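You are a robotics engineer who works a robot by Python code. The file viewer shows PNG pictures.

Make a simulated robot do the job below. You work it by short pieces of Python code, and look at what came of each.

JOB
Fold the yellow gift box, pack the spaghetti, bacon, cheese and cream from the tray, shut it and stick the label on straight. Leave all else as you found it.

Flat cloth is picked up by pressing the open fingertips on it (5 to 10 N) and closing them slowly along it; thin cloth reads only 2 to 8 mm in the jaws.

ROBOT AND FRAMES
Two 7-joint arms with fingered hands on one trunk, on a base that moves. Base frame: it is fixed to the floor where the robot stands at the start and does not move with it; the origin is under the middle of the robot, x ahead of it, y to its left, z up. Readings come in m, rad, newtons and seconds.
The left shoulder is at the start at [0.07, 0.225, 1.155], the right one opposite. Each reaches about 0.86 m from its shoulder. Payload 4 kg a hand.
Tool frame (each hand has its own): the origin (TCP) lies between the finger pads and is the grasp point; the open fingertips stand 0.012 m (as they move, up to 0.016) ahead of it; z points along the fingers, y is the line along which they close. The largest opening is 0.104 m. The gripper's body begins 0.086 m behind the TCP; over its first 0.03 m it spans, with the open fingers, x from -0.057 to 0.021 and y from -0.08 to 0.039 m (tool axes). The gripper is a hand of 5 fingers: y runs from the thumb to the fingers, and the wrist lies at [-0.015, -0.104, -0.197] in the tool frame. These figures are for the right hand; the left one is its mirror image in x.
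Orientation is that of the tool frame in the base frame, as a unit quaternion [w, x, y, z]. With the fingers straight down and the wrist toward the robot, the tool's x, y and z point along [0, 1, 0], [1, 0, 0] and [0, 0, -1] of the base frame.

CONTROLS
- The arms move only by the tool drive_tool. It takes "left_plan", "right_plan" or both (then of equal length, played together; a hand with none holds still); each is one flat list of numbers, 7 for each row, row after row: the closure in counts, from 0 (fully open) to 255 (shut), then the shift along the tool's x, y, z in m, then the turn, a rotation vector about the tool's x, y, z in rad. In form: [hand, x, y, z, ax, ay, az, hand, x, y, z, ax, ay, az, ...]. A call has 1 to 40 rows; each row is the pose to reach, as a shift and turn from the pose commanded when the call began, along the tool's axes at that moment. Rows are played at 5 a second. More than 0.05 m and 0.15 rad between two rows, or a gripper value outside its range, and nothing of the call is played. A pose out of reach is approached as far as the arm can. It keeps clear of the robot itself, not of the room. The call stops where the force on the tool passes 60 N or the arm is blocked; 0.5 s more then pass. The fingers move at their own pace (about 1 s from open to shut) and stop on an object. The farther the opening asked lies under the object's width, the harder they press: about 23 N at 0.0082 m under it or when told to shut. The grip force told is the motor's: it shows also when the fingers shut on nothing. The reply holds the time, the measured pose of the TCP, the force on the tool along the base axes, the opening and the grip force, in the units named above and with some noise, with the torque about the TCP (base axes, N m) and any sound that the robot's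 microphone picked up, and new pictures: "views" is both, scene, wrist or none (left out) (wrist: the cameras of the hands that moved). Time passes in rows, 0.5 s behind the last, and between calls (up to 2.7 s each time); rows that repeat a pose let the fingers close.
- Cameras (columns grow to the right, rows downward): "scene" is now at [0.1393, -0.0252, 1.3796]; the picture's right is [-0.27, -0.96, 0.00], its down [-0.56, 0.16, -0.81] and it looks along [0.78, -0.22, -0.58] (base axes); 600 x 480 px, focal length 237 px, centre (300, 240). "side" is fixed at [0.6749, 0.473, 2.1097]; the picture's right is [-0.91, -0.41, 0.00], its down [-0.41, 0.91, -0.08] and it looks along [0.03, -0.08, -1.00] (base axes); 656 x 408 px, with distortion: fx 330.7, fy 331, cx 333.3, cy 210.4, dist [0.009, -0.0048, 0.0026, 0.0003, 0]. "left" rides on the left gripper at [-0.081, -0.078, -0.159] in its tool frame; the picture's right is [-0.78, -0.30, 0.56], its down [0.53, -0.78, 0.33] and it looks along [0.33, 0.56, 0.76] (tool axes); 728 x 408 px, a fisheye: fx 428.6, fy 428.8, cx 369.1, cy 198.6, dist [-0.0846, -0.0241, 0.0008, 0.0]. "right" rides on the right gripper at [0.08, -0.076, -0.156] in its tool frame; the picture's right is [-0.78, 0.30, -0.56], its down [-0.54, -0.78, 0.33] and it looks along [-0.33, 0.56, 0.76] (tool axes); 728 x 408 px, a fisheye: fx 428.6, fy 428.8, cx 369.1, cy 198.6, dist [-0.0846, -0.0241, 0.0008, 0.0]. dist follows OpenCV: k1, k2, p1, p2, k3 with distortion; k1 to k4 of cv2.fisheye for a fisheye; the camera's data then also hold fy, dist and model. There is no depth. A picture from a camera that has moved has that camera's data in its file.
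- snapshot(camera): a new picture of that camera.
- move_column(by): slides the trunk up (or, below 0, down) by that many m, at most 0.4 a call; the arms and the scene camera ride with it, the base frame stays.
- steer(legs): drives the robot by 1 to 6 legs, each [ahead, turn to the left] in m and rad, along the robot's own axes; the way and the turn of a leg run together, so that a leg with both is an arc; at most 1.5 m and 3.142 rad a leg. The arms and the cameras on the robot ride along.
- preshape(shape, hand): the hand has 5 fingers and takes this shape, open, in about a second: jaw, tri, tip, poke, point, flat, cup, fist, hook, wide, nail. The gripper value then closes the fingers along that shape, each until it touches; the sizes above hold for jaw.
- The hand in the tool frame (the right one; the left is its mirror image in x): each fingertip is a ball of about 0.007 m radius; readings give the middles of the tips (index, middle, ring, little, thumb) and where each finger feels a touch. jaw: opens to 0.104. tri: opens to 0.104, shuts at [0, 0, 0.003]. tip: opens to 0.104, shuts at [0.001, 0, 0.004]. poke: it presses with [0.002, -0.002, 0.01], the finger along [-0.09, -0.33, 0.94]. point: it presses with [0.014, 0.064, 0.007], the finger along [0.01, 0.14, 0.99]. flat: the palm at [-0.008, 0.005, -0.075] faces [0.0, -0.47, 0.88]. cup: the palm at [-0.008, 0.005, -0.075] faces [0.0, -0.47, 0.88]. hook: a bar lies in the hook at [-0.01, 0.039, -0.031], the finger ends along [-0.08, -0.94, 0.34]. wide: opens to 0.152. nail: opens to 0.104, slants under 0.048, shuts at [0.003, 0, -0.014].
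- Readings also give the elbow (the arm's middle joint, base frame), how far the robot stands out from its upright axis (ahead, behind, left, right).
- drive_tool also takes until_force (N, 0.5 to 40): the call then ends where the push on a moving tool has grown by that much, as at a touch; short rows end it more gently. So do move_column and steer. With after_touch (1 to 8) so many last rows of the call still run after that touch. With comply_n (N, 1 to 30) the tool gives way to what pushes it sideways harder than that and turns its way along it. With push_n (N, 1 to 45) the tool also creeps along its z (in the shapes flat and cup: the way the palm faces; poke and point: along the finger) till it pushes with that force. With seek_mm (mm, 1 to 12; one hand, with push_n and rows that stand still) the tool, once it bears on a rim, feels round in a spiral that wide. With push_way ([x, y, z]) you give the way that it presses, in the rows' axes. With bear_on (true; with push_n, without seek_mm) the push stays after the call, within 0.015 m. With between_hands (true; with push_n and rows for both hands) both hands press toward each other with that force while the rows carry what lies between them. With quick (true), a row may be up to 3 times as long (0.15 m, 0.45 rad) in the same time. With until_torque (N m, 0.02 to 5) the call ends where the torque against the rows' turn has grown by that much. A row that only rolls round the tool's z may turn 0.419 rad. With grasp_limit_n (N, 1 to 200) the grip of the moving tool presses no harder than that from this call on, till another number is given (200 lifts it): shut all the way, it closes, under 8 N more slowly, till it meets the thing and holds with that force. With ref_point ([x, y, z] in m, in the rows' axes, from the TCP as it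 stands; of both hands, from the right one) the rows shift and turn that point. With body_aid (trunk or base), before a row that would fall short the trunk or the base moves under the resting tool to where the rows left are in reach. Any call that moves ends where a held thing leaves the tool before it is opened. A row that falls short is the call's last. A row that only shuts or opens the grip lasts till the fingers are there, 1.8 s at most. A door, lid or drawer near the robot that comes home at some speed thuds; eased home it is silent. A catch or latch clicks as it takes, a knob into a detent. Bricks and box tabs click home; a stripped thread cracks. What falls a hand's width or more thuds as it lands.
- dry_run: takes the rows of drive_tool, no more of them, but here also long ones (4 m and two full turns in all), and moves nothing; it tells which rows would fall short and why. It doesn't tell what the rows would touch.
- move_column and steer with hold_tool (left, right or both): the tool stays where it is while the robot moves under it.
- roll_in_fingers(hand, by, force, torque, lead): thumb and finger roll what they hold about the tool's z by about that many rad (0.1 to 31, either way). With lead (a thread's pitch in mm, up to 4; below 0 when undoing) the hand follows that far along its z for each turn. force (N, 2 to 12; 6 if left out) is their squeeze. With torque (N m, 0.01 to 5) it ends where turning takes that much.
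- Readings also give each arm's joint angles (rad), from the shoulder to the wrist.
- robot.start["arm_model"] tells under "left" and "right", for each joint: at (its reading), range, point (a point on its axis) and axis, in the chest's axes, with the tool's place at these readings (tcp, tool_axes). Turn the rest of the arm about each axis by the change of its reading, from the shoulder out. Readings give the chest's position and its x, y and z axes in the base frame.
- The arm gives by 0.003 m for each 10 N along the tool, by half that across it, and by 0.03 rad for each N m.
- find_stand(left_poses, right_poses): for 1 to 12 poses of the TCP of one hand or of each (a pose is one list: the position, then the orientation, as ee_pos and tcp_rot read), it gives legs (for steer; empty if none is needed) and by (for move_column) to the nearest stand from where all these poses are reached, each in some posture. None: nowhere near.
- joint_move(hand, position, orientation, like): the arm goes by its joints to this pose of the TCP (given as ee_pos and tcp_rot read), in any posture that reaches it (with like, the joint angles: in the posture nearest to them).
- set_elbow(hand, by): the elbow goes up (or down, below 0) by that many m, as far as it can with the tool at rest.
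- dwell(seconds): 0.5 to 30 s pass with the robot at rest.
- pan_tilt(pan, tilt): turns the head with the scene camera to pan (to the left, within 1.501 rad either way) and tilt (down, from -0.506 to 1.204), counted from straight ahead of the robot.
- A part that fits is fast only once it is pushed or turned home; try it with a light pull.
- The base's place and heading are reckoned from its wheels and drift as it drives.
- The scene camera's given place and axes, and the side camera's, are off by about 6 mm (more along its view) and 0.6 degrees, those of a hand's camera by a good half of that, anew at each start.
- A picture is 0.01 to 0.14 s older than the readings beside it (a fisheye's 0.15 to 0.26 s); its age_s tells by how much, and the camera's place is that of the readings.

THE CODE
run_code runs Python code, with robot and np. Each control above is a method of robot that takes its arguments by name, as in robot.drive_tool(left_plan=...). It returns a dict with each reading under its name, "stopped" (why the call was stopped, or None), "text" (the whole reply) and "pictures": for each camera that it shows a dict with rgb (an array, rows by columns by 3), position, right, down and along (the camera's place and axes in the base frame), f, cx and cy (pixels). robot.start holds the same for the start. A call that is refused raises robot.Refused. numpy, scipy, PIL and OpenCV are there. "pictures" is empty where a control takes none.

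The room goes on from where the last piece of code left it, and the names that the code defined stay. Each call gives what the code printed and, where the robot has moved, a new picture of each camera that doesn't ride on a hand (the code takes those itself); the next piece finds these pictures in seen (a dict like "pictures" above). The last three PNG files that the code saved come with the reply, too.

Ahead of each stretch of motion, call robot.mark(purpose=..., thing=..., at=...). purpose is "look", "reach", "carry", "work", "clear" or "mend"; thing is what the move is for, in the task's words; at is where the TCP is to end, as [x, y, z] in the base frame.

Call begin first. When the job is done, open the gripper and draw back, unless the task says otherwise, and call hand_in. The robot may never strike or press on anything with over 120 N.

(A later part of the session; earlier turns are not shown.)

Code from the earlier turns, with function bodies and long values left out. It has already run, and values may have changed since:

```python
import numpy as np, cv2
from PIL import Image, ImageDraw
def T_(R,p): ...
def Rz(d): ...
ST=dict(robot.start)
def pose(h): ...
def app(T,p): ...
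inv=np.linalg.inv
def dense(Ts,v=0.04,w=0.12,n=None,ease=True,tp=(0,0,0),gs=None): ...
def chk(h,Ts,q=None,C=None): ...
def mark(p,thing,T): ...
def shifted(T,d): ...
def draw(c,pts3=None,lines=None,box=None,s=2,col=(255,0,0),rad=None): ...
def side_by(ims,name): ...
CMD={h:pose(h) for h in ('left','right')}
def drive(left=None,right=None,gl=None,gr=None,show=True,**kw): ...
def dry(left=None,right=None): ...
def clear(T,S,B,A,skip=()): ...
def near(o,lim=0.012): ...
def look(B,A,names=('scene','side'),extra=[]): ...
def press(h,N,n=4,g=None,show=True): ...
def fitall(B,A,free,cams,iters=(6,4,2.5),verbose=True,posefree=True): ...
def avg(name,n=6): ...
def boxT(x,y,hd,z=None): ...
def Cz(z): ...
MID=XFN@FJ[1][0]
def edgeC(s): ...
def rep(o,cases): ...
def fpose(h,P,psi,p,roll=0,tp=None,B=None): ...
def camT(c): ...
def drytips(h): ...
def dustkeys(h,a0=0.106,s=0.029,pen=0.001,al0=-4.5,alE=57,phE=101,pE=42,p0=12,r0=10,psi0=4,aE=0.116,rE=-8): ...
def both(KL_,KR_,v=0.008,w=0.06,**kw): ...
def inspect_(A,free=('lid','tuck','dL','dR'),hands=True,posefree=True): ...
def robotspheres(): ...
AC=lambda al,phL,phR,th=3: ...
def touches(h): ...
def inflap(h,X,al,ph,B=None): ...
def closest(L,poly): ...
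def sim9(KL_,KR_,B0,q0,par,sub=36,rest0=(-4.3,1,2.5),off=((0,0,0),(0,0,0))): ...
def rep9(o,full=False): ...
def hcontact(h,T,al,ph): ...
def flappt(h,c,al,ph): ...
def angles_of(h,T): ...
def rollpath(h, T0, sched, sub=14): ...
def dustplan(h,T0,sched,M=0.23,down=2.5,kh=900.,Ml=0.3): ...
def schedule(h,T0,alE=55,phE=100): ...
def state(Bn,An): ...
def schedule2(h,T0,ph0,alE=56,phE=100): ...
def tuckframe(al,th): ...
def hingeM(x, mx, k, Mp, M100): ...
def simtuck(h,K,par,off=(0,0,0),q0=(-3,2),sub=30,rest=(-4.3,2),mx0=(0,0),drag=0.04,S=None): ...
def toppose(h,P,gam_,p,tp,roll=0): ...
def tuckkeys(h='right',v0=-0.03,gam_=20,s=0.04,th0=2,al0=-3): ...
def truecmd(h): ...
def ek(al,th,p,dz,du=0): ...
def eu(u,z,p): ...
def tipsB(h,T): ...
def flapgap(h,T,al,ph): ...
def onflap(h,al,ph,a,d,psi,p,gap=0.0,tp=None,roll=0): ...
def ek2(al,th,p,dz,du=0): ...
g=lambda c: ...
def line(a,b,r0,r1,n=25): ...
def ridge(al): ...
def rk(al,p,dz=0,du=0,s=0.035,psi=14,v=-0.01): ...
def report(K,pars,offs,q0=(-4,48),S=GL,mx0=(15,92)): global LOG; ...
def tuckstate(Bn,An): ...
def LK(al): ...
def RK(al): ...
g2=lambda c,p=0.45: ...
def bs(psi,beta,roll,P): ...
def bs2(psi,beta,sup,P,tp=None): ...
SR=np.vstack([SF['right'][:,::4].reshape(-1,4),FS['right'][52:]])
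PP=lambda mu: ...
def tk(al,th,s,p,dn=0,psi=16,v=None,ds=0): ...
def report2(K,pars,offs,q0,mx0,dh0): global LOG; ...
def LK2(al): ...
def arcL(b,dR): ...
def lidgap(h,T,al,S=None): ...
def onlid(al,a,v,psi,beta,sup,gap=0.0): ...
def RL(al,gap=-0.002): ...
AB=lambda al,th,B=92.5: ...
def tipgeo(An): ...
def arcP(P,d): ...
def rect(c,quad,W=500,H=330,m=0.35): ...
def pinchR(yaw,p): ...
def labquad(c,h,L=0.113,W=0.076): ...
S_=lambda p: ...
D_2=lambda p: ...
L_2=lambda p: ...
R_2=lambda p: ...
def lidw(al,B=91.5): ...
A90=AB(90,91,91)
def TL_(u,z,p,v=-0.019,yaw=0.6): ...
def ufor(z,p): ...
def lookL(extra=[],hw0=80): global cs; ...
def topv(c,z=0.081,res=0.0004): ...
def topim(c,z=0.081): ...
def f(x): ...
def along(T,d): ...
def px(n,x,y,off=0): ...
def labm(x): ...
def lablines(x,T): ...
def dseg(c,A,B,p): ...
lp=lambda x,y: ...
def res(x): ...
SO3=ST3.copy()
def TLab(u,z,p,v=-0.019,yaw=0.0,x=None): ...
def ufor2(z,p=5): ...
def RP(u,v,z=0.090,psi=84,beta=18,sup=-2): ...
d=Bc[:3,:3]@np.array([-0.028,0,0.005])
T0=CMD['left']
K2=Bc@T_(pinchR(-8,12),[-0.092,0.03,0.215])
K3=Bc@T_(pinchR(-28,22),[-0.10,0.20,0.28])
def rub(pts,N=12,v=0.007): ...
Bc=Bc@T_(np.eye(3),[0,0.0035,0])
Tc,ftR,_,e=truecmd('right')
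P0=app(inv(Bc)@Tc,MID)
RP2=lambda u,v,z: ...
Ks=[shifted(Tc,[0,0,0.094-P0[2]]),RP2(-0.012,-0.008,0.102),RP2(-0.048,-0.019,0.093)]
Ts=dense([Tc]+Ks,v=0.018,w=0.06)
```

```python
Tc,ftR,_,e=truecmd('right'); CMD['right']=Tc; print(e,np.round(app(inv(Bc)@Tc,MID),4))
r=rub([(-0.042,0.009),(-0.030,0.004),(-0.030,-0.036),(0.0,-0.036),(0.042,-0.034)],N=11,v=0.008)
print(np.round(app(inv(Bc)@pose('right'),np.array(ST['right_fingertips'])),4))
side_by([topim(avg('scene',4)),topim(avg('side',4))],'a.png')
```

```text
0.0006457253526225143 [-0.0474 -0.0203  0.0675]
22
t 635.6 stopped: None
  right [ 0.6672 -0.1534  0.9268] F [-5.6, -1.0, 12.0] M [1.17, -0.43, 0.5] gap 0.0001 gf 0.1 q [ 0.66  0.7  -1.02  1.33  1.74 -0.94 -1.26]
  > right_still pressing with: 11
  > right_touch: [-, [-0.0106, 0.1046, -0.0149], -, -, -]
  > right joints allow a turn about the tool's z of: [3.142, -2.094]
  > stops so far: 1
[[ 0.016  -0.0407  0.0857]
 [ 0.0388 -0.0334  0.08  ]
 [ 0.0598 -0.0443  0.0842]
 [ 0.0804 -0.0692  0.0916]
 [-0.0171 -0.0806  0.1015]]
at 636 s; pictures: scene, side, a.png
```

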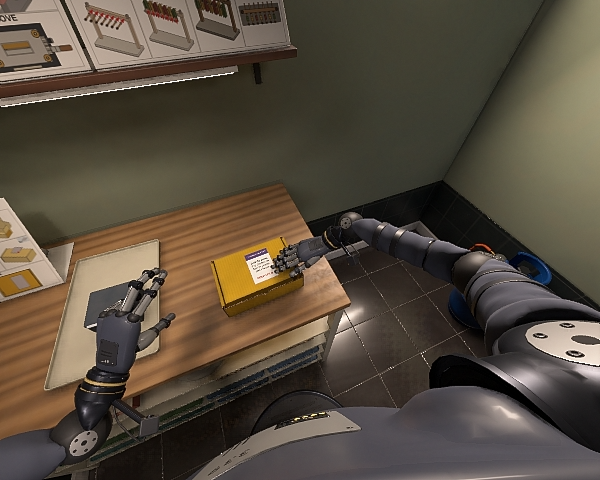

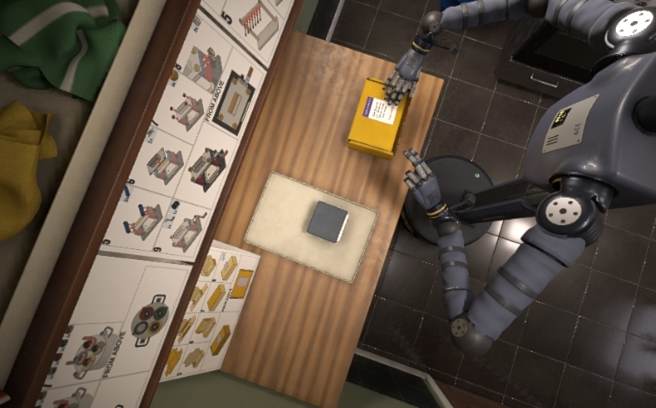

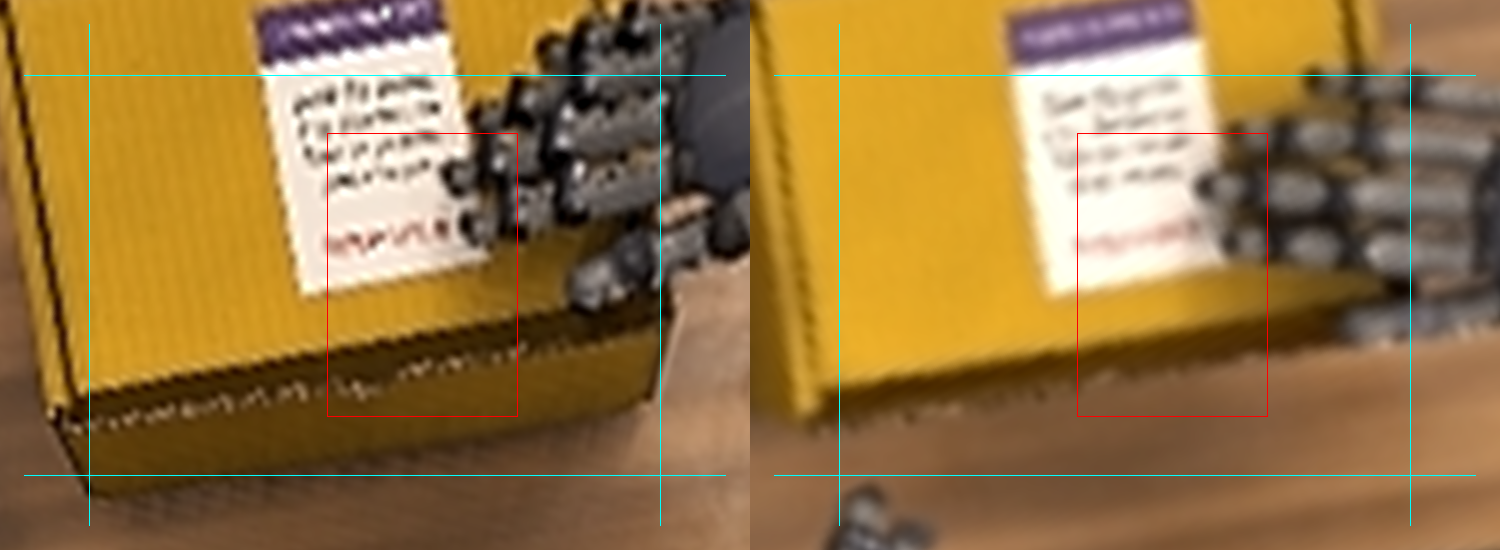

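```python
B1=Bc@T_(Rz(10.5),[0.052,0.022,0])
cams=[avg(n,6) for n in ('scene','side','right')]
o=fitall(B1,A90,[],cams); Bn=o[0]
o2=fitall(Bn,A90,['B','F','lid'],cams)
look(Bn,A90); draw(g(cams[2])).save('right.png'); draw(g(avg('left',3))).save('left.png')
```

```text
fit [ 0.7086 -0.0016  8.5657] {} n [153, 296, 165] med 1.31
fit [ 0.7061 -0.0019  8.515 ] {'B': (87.4, 0.2), 'F': (94.9, 0.3), 'lid': (86.4, 0.4)} n [147, 373, 158] med 0.45
at 643 s; pictures: a.png, right.png, left.png
```

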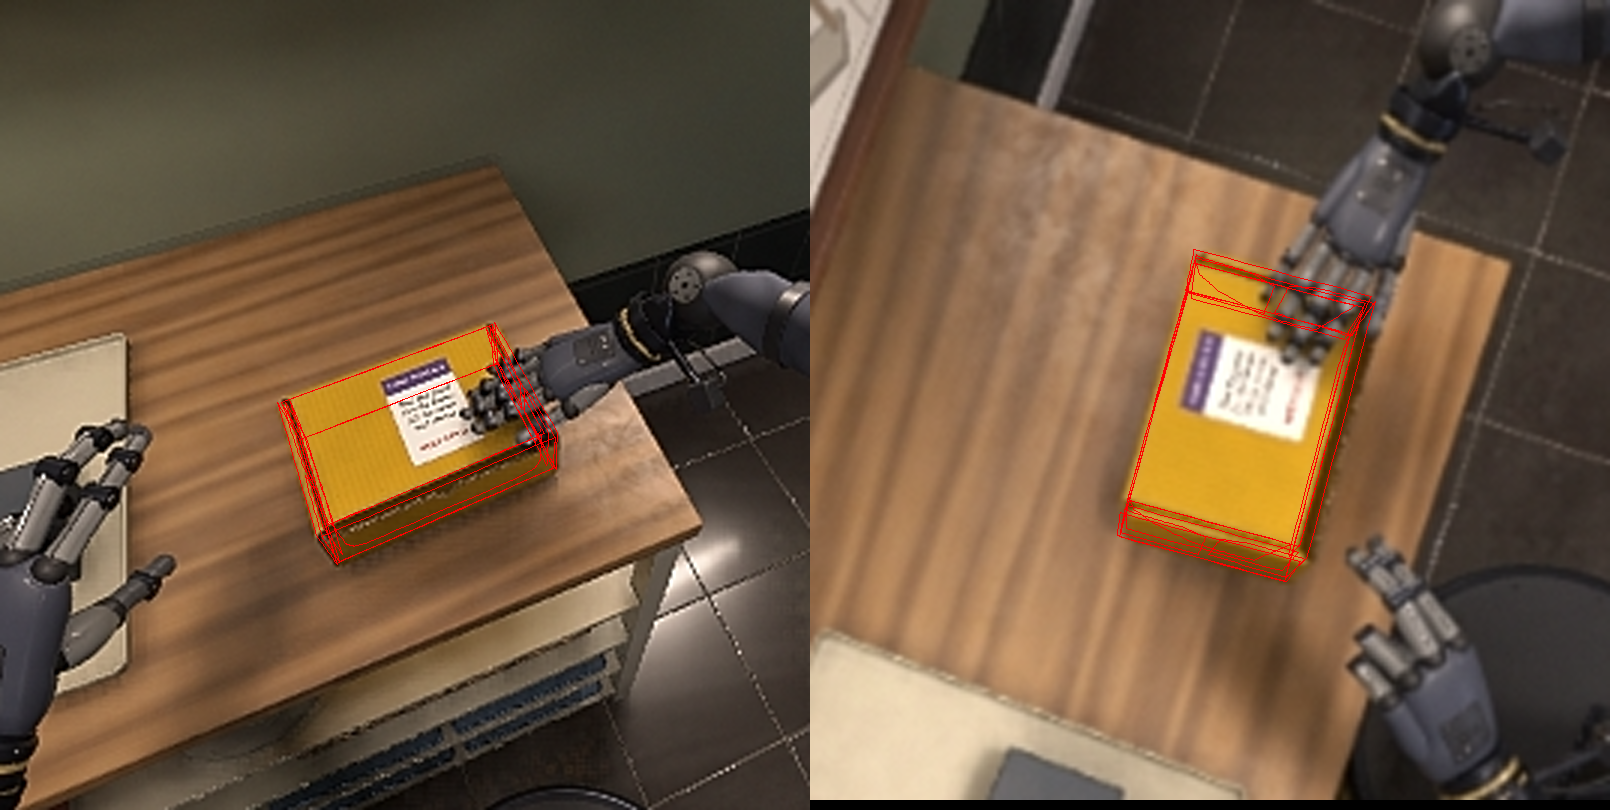

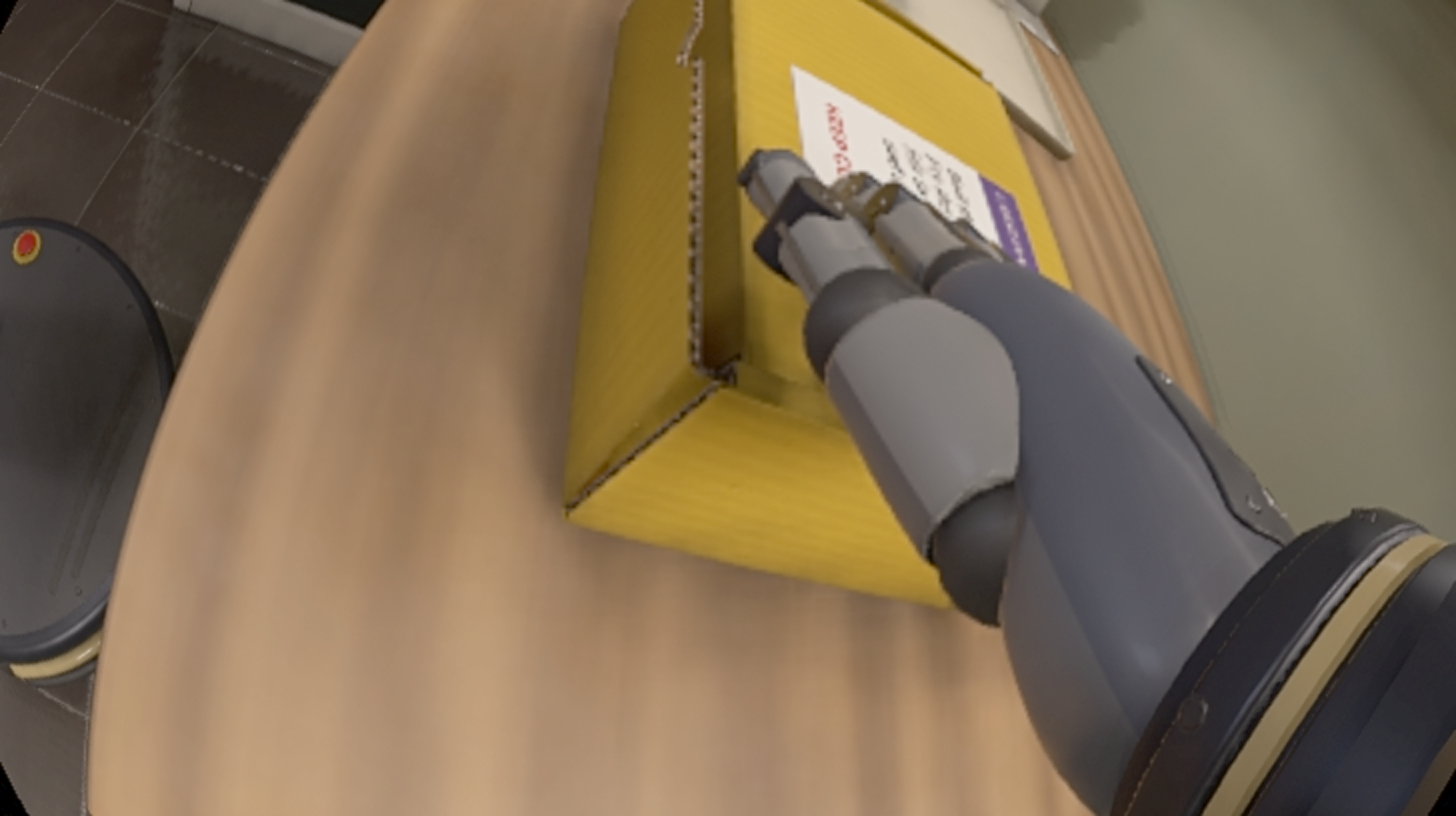

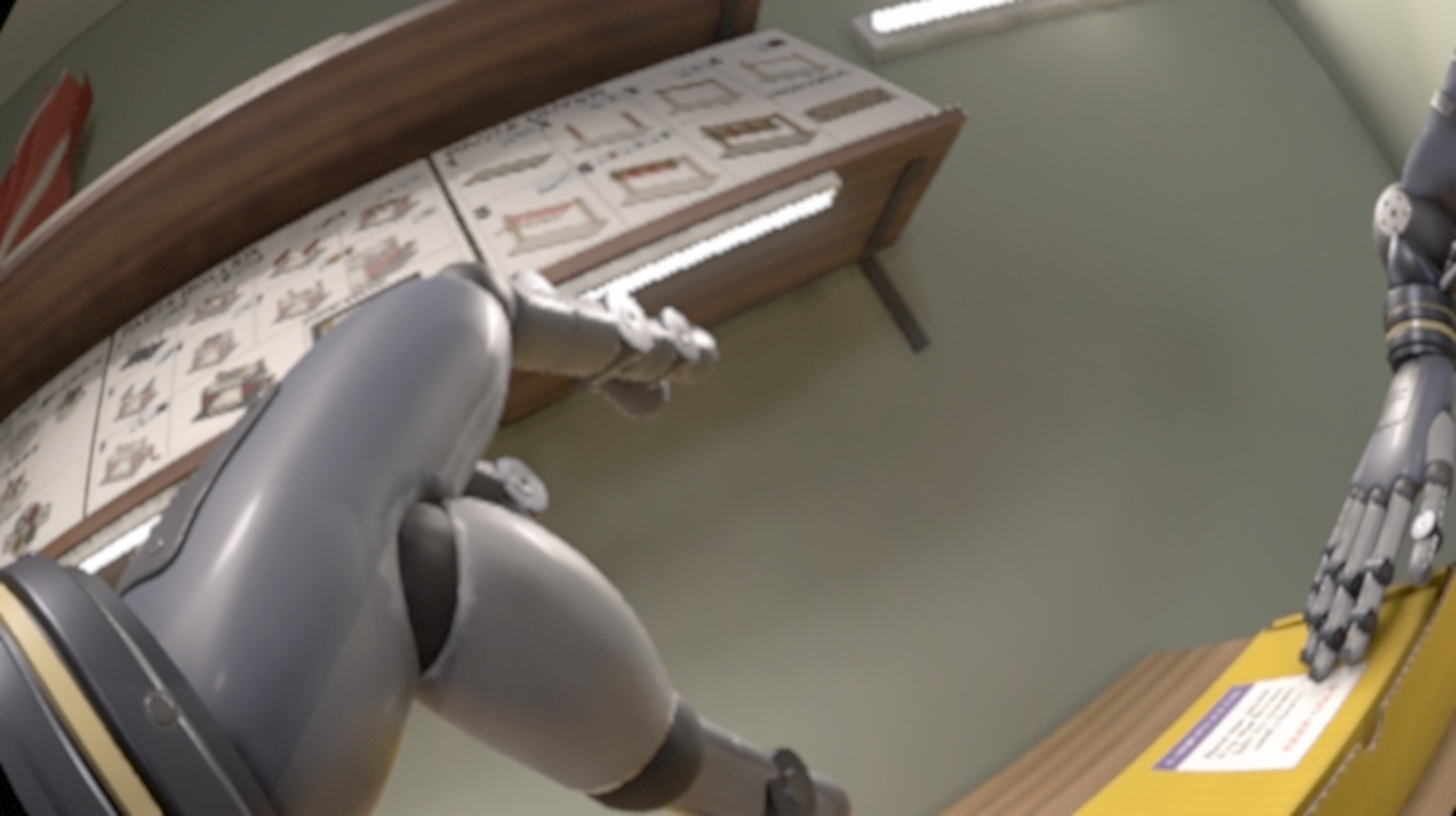

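```python
Bc=boxT(0.7061,-0.0019,8.5); ex=Bc[:3,0]; ey=Bc[:3,1]; Lq=app(Bc,labquad(np.array([0,-0.019,0.081]),0))
Tc,ftR,_,e=truecmd('right'); CMD['right']=Tc; P0=app(inv(Bc)@Tc,MID); print(e,np.round(P0,4))
RP3=lambda u,v,z: RP(u,v,z,74,22,2)
K0=shifted(Tc,-0.008*ex+[0,0,0.003]); K1=shifted(Tc,-0.008*ex+[0,0,0.095-P0[2]])
Ts=[shifted(Tc,-0.004*ex),K0]+dense([K0,K1,RP3(-0.014,-0.032,0.104),RP3(-0.002,-0.019,0.097)],v=0.013,w=0.06); print(len(Ts)); dry(right=Ts)
mark('work','label',RP3(-0.002,-0.019,0.08))
r=drive(right=Ts)
cams=[avg(n,6) for n in ('scene','side','right')]
o2=fitall(Bc,A90,['B','F','lid'],cams)
side_by([topim(cams[0]),topim(cams[1])],'a.png'); draw(g(cams[2])).save('right.png')
```

```text
0.0009568735230505651 [-0.0191 -0.0512  0.0713]
9
dry: every row is in reach
right fingertips at the last pose, as now bent (base frame): [[0.684, -0.028, 0.982], [0.708, -0.022, 0.977], [0.728, -0.033, 0.979], [0.748, -0.059, 0.988], [0.65, -0.066, 1.0]]
t 647.9 stopped: None
  right [ 0.6809 -0.123   0.9462] F [0.4, -0.1, -0.7] M [-0.01, -0.01, 0.02] gap 0.0001 gf 0.0 q [ 0.73  0.64 -1.05  1.35  1.64 -0.96 -1.1 ]
  > right joints allow a turn about the tool's z of: [2.967, -2.094]
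  > stops so far: 1
  err right [-0.0005 -0.0011 -0.0001] 0.003
fit [ 0.7056 -0.0016  8.6367] {'B': (86.9, 0.2), 'F': (95.5, 0.4), 'lid': (89.5, 3.3)} n [148, 329, 158] med 0.46
at 649 s; pictures: scene, side, a.png, right.png
```

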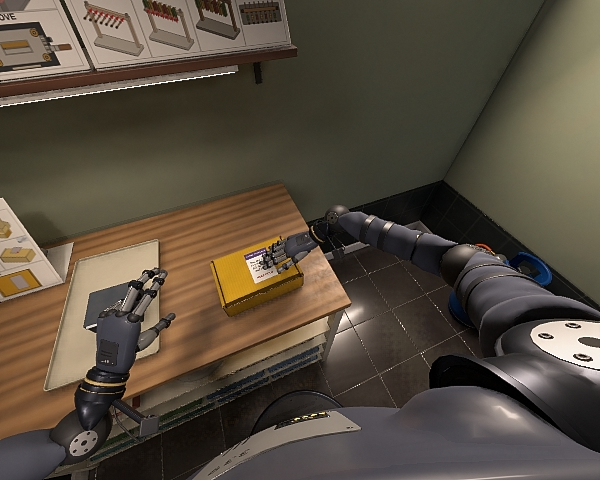

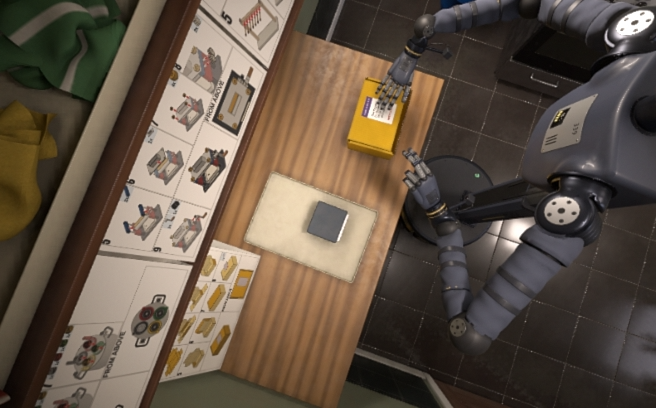

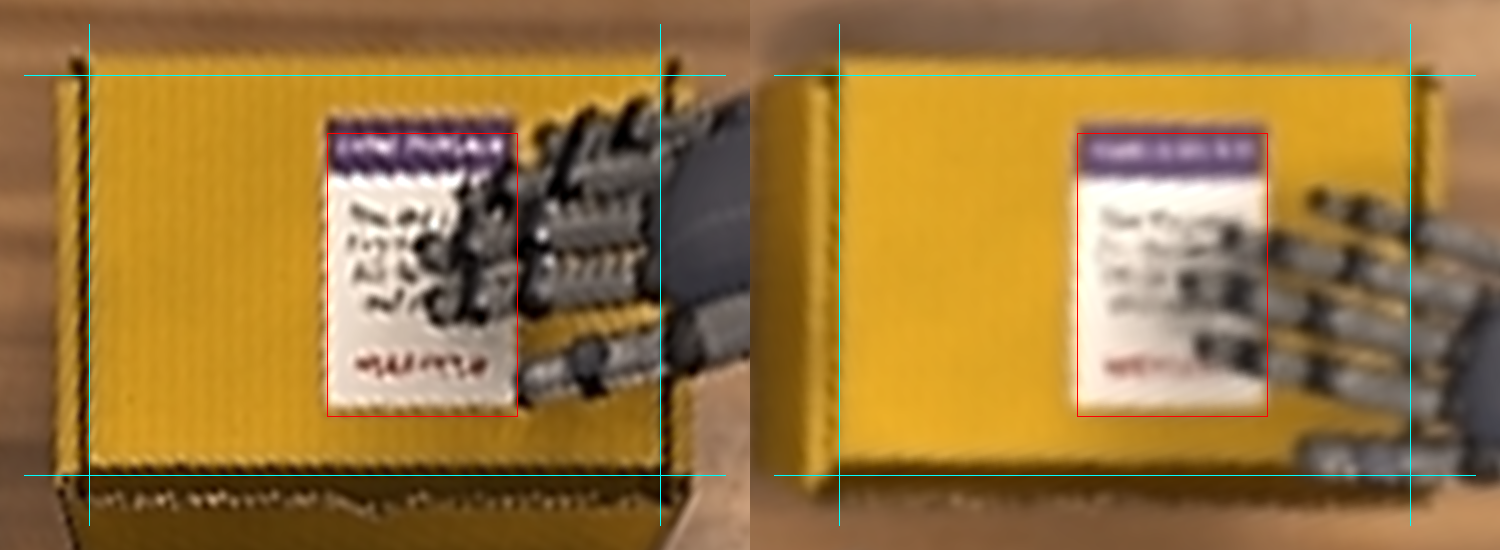

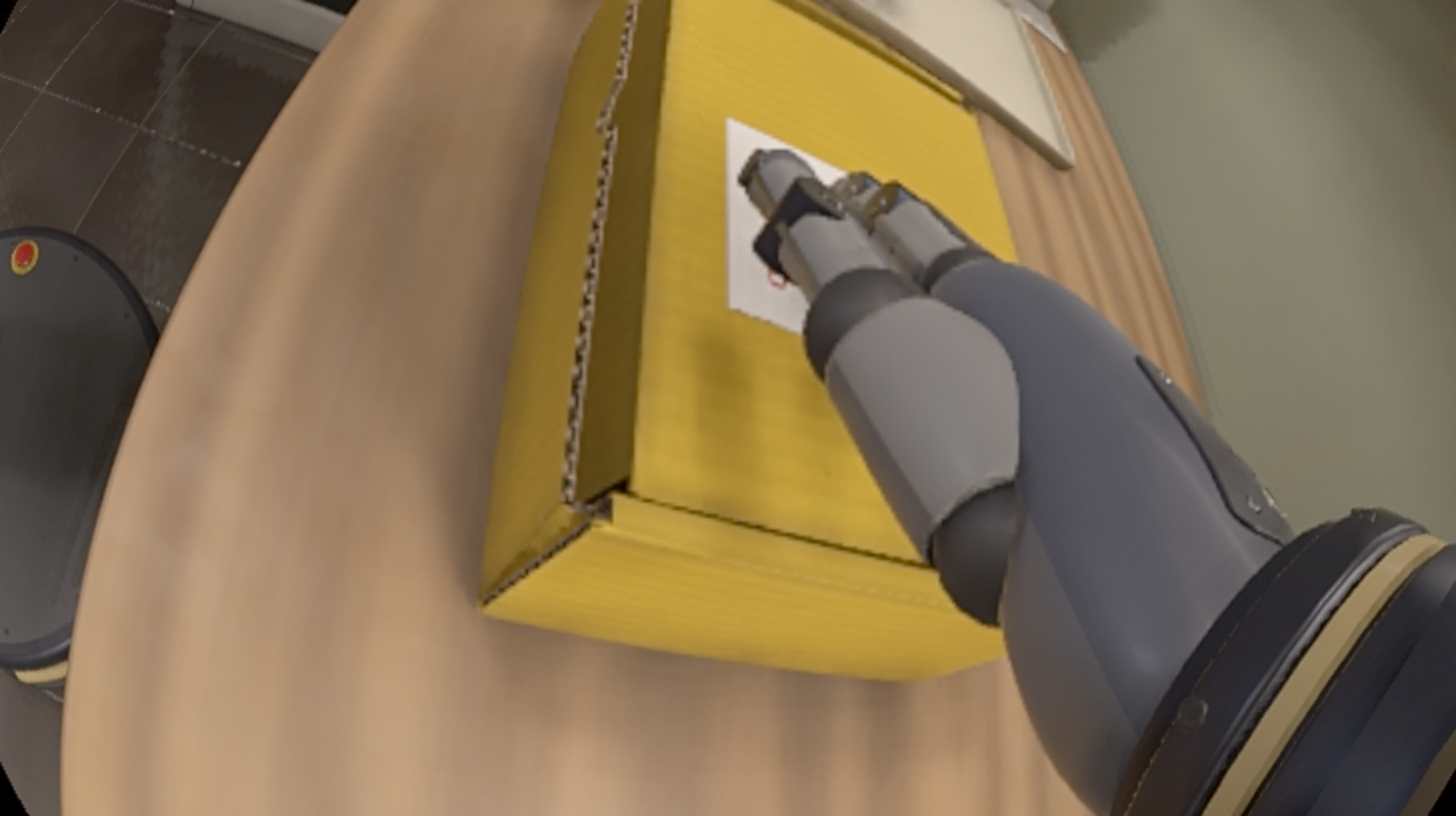

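```python
mark('mend','lid and label',RP3(-0.014,-0.019,0.08))
r=press('right',14,n=8)
Tc,ftR,_,e=truecmd('right'); CMD['right']=Tc; P0=app(inv(Bc)@Tc,MID); print(e,np.round(P0,4))
Ts=[shifted(Tc,-0.003*(i+1)*ex) for i in range(4)]; way=Tc[:3,:3].T@[0,0,-1.]
r=drive(right=Ts,push_n=14,push_way=[float(x) for x in way],bear_on=True)
print(np.round(app(inv(Bc)@pose('right'),np.array(ST['right_fingertips'])),4))
cams=[avg(n,5) for n in ('scene','side','right')]
o2=fitall(Bc,A90,['B','F','lid'],cams)
side_by([topim(cams[0]),topim(cams[1])],'a.png'); draw(g(cams[2])).save('right.png')
```

```text
t 651.1 stopped: None
  right [ 0.6815 -0.121   0.9235] F [-2.0, -4.3, 11.0] M [1.18, -0.41, -0.04] gap 0.0001 gf 0.0 q [ 0.68  0.6  -1.02  1.27  1.68 -0.93 -1.21]
  > left_mean force: [-0.09, 0.0, -0.25]
  > right_mean force: [-0.57, -2.09, 5.78]
  > right_still pressing with: 14
  > right_touch: [[0.0116, 0.0963, -0.0203], [-0.0107, 0.1072, -0.0189], [-0.0333, 0.0991, -0.0208], -, -]
  > right joints allow a turn about the tool's z of: [3.316, -2.094]
  > stops so far: 1
0.0014771874226792159 [-0.0026 -0.0198  0.0669]
t 652.8 stopped: None
  right [ 0.6742 -0.12    0.9252] F [4.6, 1.1, 14.9] M [1.29, -0.35, -0.44] gap 0.0001 gf 0.0 q [ 0.66  0.63 -1.02  1.32  1.67 -0.9  -1.19]
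  > right_still pressing with: 14
  > right_touch: [[0.0113, 0.0954, -0.0181], [-0.0131, 0.107, -0.0167], [-0.0338, 0.0971, -0.0203], -, -]
  > right joints allow a turn about the tool's z of: [3.316, -2.094]
  > stops so far: 1
[[-0.0321 -0.022   0.0839]
 [-0.0039 -0.0189  0.0831]
 [ 0.0126 -0.036   0.0832]
 [ 0.0254 -0.0636  0.0909]
 [-0.0724 -0.0541  0.1003]]
fit [ 0.7056 -0.0025  8.2478] {'B': (90.1, 0.2), 'F': (91.4, 0.3), 'lid': (84.1, 0.4)} n [145, 399, 154] med 0.47
at 654 s; pictures: scene, side, a.png, right.png
```

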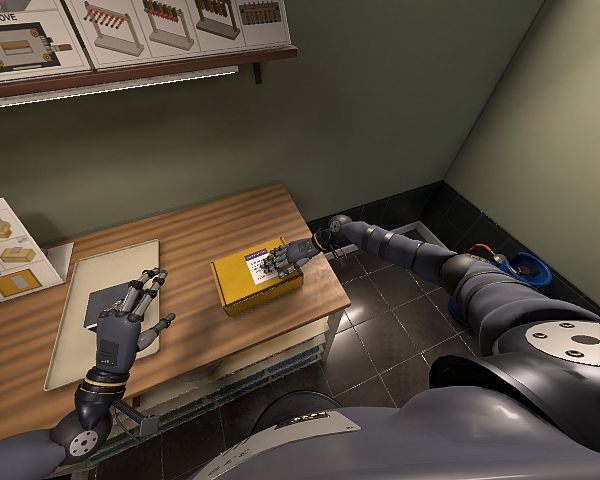

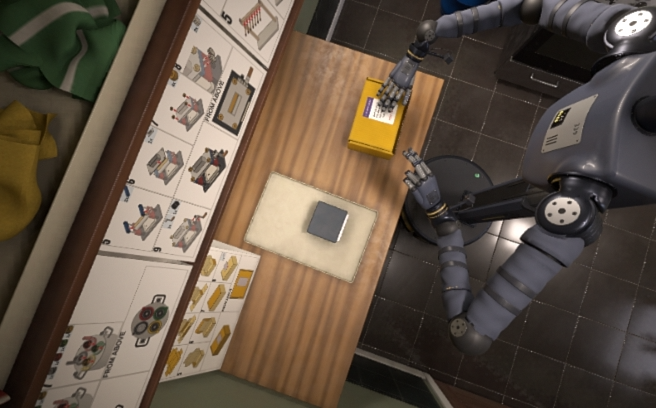

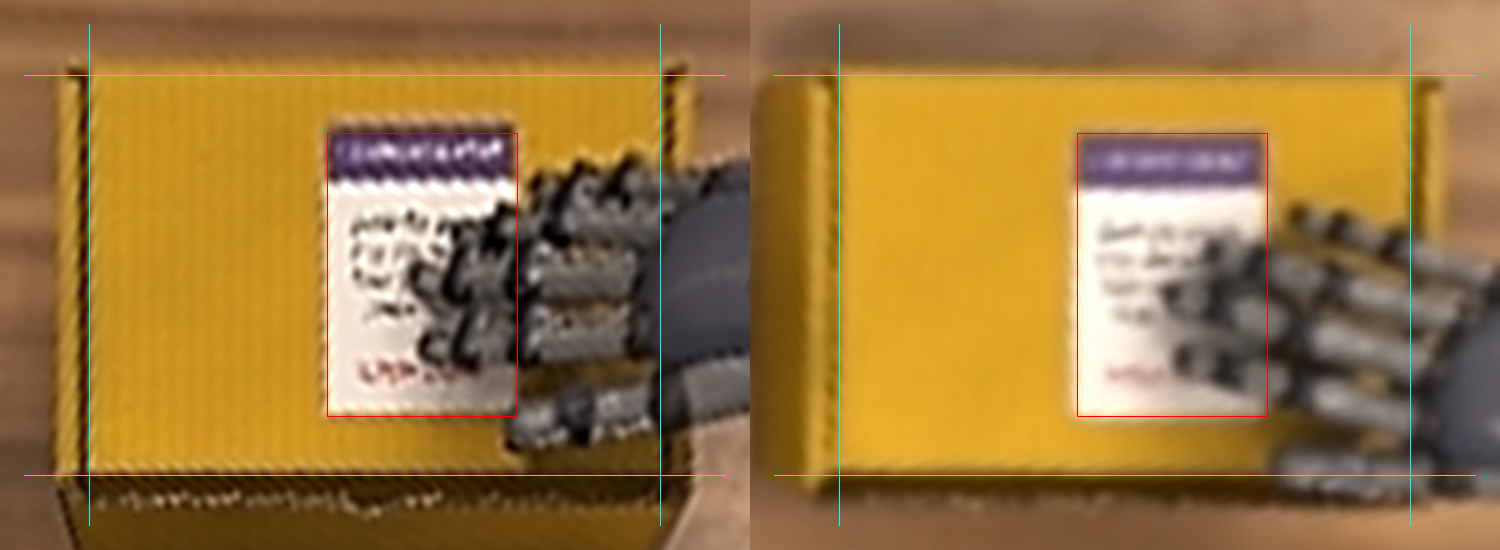

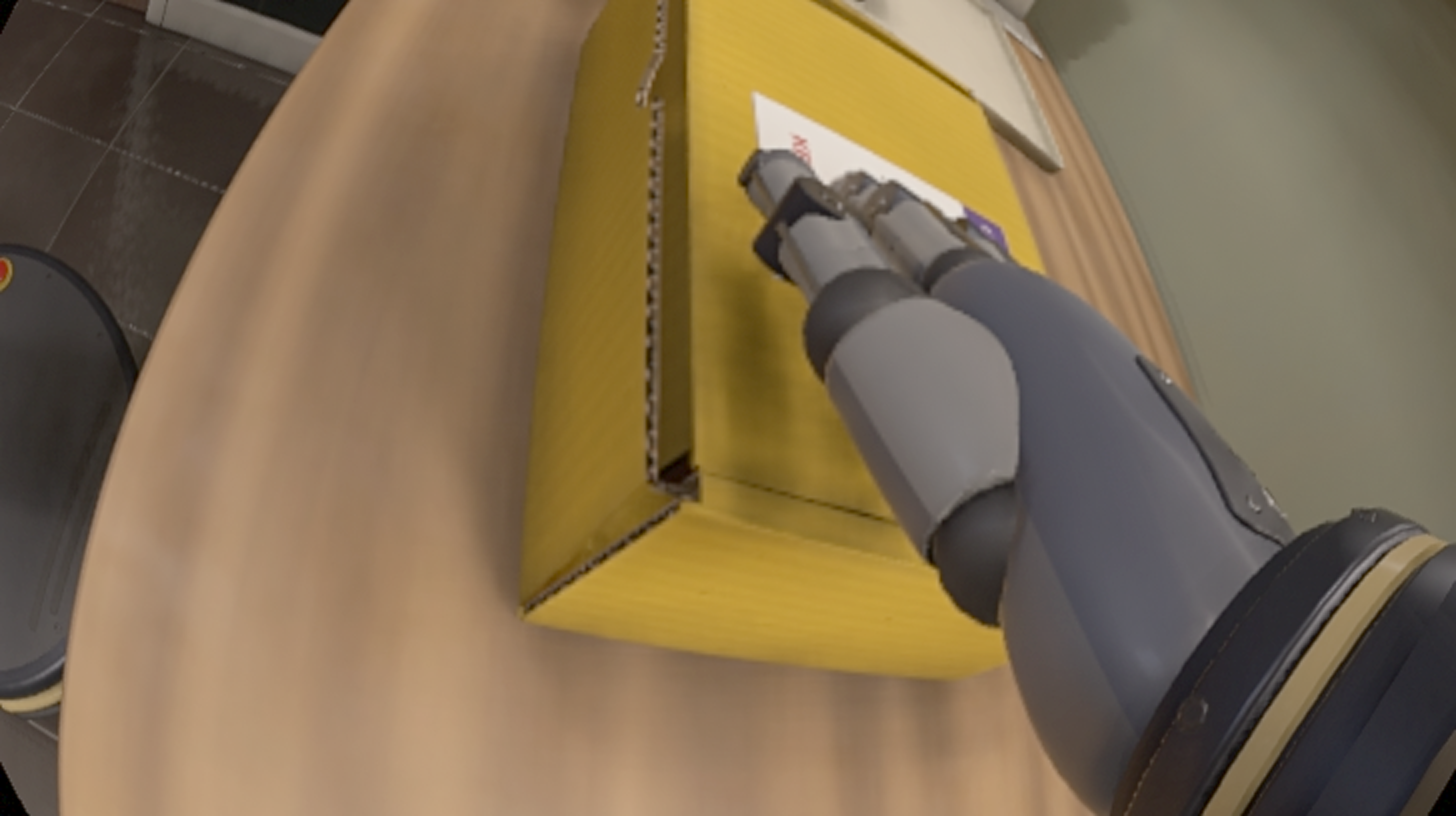

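```python
Tc,ftR,_,e=truecmd('right'); CMD['right']=Tc
Ts=[shifted(Tc,-0.002*(i+1)*ex) for i in range(3)]; way=Tc[:3,:3].T@[0,0,-1.]
r=drive(right=Ts,push_n=14,push_way=[float(x) for x in way],bear_on=True)
Tc,ftR,_,e=truecmd('right'); CMD['right']=Tc; P0=app(inv(Bc)@Tc,MID); print(e,np.round(P0,4))
K1=shifted(Tc,[0,0,0.105-P0[2]]); K2=RP(-0.07,-0.10,0.18,60,20,2); K3=RP(-0.14,-0.17,0.24,40,15,2)
Ts=[shifted(Tc,[0,0,0.008]),shifted(Tc,[0,0,0.018])]; Ts+=dense([Ts[-1],K1,K2,K3],v=0.032,w=0.1); print(len(Ts)); chk('right',Ts[::3]); dry(right=Ts)
print(np.round(K3[:3,3],3),'wrist',np.round(app(K3,[-0.015,-0.104,-0.197]),3))
mark('clear','box',K3)
r=drive(right=Ts)
cams=[avg(n,8) for n in ('scene','side','right')]
o2=fitall(Bc,A90,['B','F','lid'],cams)
side_by([topim(cams[0]),topim(cams[1])],'a.png'); draw(g(cams[2])).save('right.png')
```

```text
t 657.2 stopped: None
  right [ 0.6698 -0.1216  0.9276] F [5.8, 1.7, 13.6] M [1.3, -0.24, -0.53] gap 0.0962 gf 0.0 q [ 0.65  0.64 -1.02  1.35  1.67 -0.9  -1.17]
  > right_still pressing with: 14
  > right_touch: [-, [-0.0114, 0.1063, -0.016], [-0.0329, 0.0957, -0.0188], -, -]
  > right joints allow a turn about the tool's z of: [3.142, -2.269]
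  > stops so far: 1
0.0009713032915364961 [-0.0206 -0.0201  0.0668]
12
margins 1.05 1.0 0.65 0.32 q [ 0.28  1.49 -0.85  2.2   1.59 -0.36 -0.5 ]
dry: every row is in reach
right fingertips at the last pose, as now bent (base frame): [[0.569, -0.184, 1.123], [0.594, -0.191, 1.119], [0.603, -0.214, 1.119], [0.605, -0.246, 1.127], [0.519, -0.198, 1.137]]
[ 0.518 -0.257  1.077] wrist [ 0.436 -0.379  1.245]
t 660.7 stopped: None
  right [ 0.5171 -0.2564  1.0761] F [0.3, 0.4, 0.4] M [0.0, -0.01, 0.0] gap 0.0962 gf 0.2 q [ 0.25  1.66 -0.94  2.3   1.42 -0.15 -0.27]
  > right joints allow a turn about the tool's z of: [0.0, 0.0]
  > stops so far: 1
  err right [-0.0011  0.0003 -0.0009] 0.002
fit [ 0.7045 -0.0026  7.966 ] {'B': (92.9, 0.2), 'F': (89.9, 0.3), 'lid': (91.2, 0.6)} n [158, 426, 234] med 0.49
at 662 s; pictures: scene, side, a.png, right.png
```

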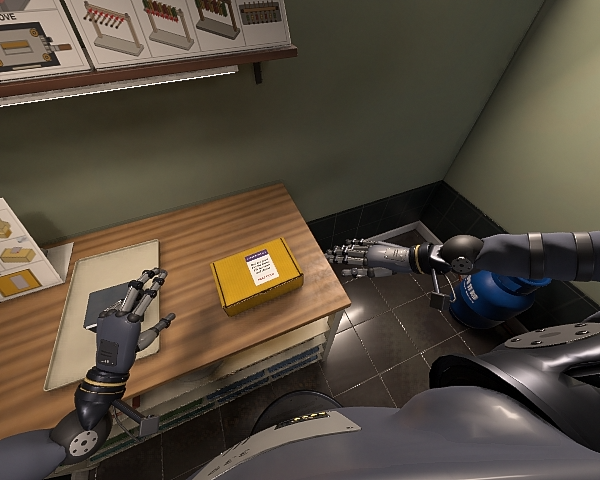

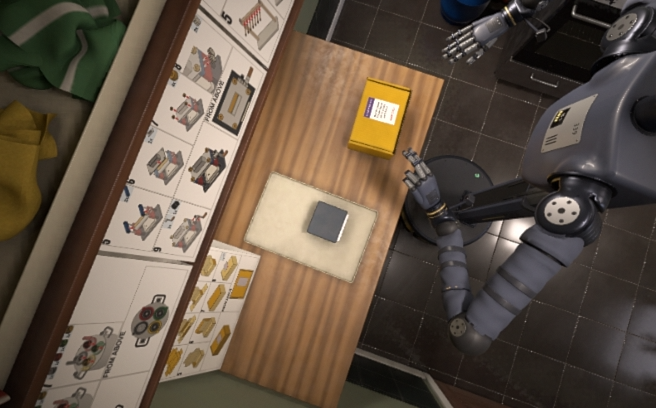

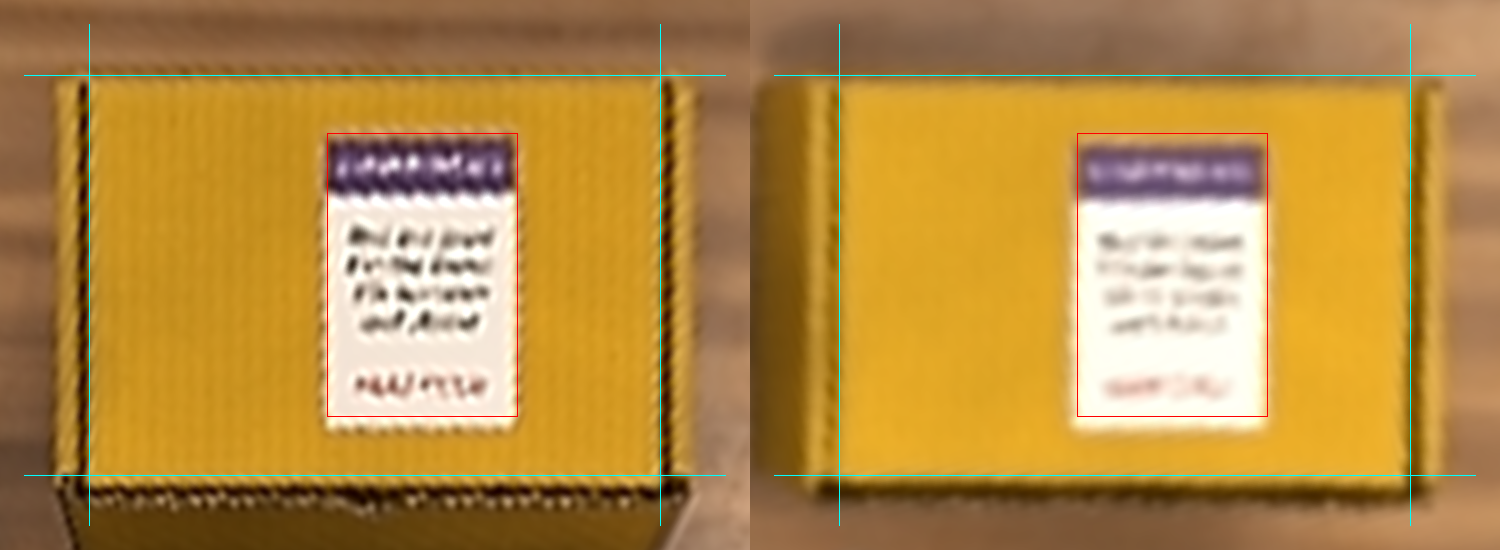

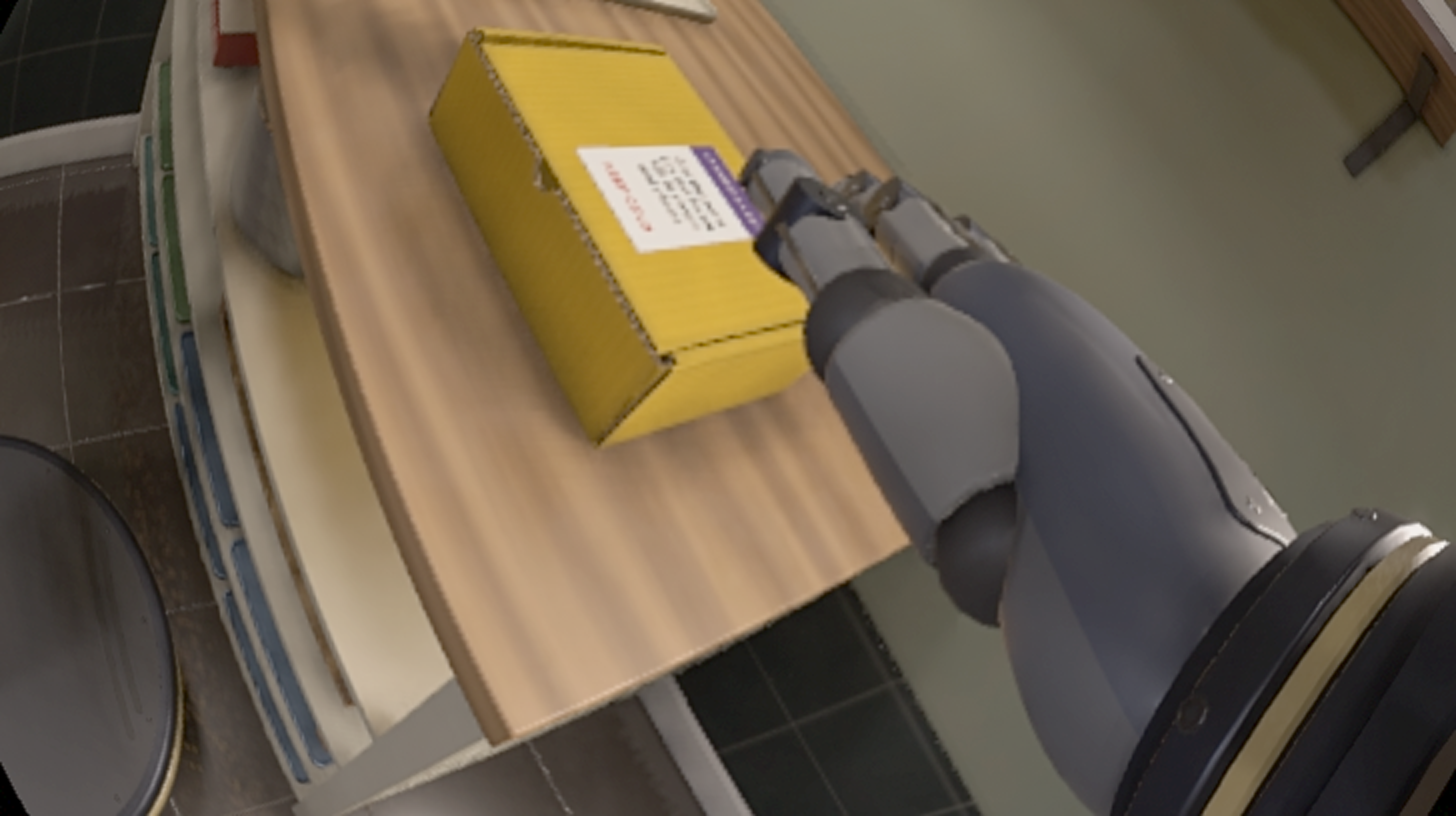

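```python
for n in ('scene','side'):
    c=avg(n,16); im,us,vs=topv(c); im=im.astype(float)
    def edge_v(v0,u0,u1,ch,w=0.006):
        P=[]
        for i in np.where((us>u0)&(us<u1))[0]:
            j=np.where(abs(vs-v0)<w)[0]; d=np.abs(np.gradient(ch[i,j])); d=d**2; P.append((us[i],(vs[j]*d).sum()/d.sum()))
        P=np.array(P); k=np.polyfit(P[:,0],P[:,1],1); return round(np.degrees(np.arctan(k[0])),2),round(k[1],4)
    def edge_u(u0,v0,v1,ch,w=0.007):
        P=[]
        for j in np.where((vs>v0)&(vs<v1))[0]:
            i=np.where(abs(us-u0)<w)[0]; d=np.abs(np.gradient(ch[i,j])); d=d**2; P.append((vs[j],(us[i]*d).sum()/d.sum()))
        P=np.array(P); k=np.polyfit(P[:,0],P[:,1],1); return round(-np.degrees(np.arctan(k[0])),2),round(np.polyval(k,-0.019),4)
    bl=im[...,2]; yl=im[...,0]-im[...,2]
    print(n,'label L',edge_v(0.02,-0.055,0.025,bl),'R',edge_v(-0.056,-0.055,0.025,bl),'near',edge_u(-0.062,-0.05,0.014,bl),'header',edge_u(0.032,-0.05,0.014,im[...,1]),'| lid front',edge_u(-0.082,-0.105,0.105,im[...,0],0.005),'back',edge_u(0.078,-0.105,0.105,yl))
s0=robot.start['pictures']['side']['rgb']; c=avg('side',6)
side_by([Image.fromarray(np.array(s0)).crop((170,0,500,408)).resize((742,918)),Image.fromarray(c['rgb']).crop((170,0,500,408)).resize((742,918))],'a.png')
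draw(g(avg('right',8)),box=(200,0,430,235),s=4).save('right.png')
```

```text
scene label L (np.float64(0.04), np.float64(0.0201)) R (np.float64(-0.3), np.float64(-0.0566)) near (np.float64(0.14), np.float64(-0.0606)) header (np.float64(0.52), np.float64(0.0324)) | lid front (np.float64(-0.02), np.float64(-0.0841)) back (np.float64(0.03), np.float64(0.0784))
side label L (np.float64(-0.46), np.float64(0.0207)) R (np.float64(-0.77), np.float64(-0.0567)) near (np.float64(0.17), np.float64(-0.0613)) header (np.float64(0.26), np.float64(0.0312)) | lid front (np.float64(-0.43), np.float64(-0.0832)) back (np.float64(-0.5), np.float64(0.0768))
at 669 s; pictures: a.png, right.png
```

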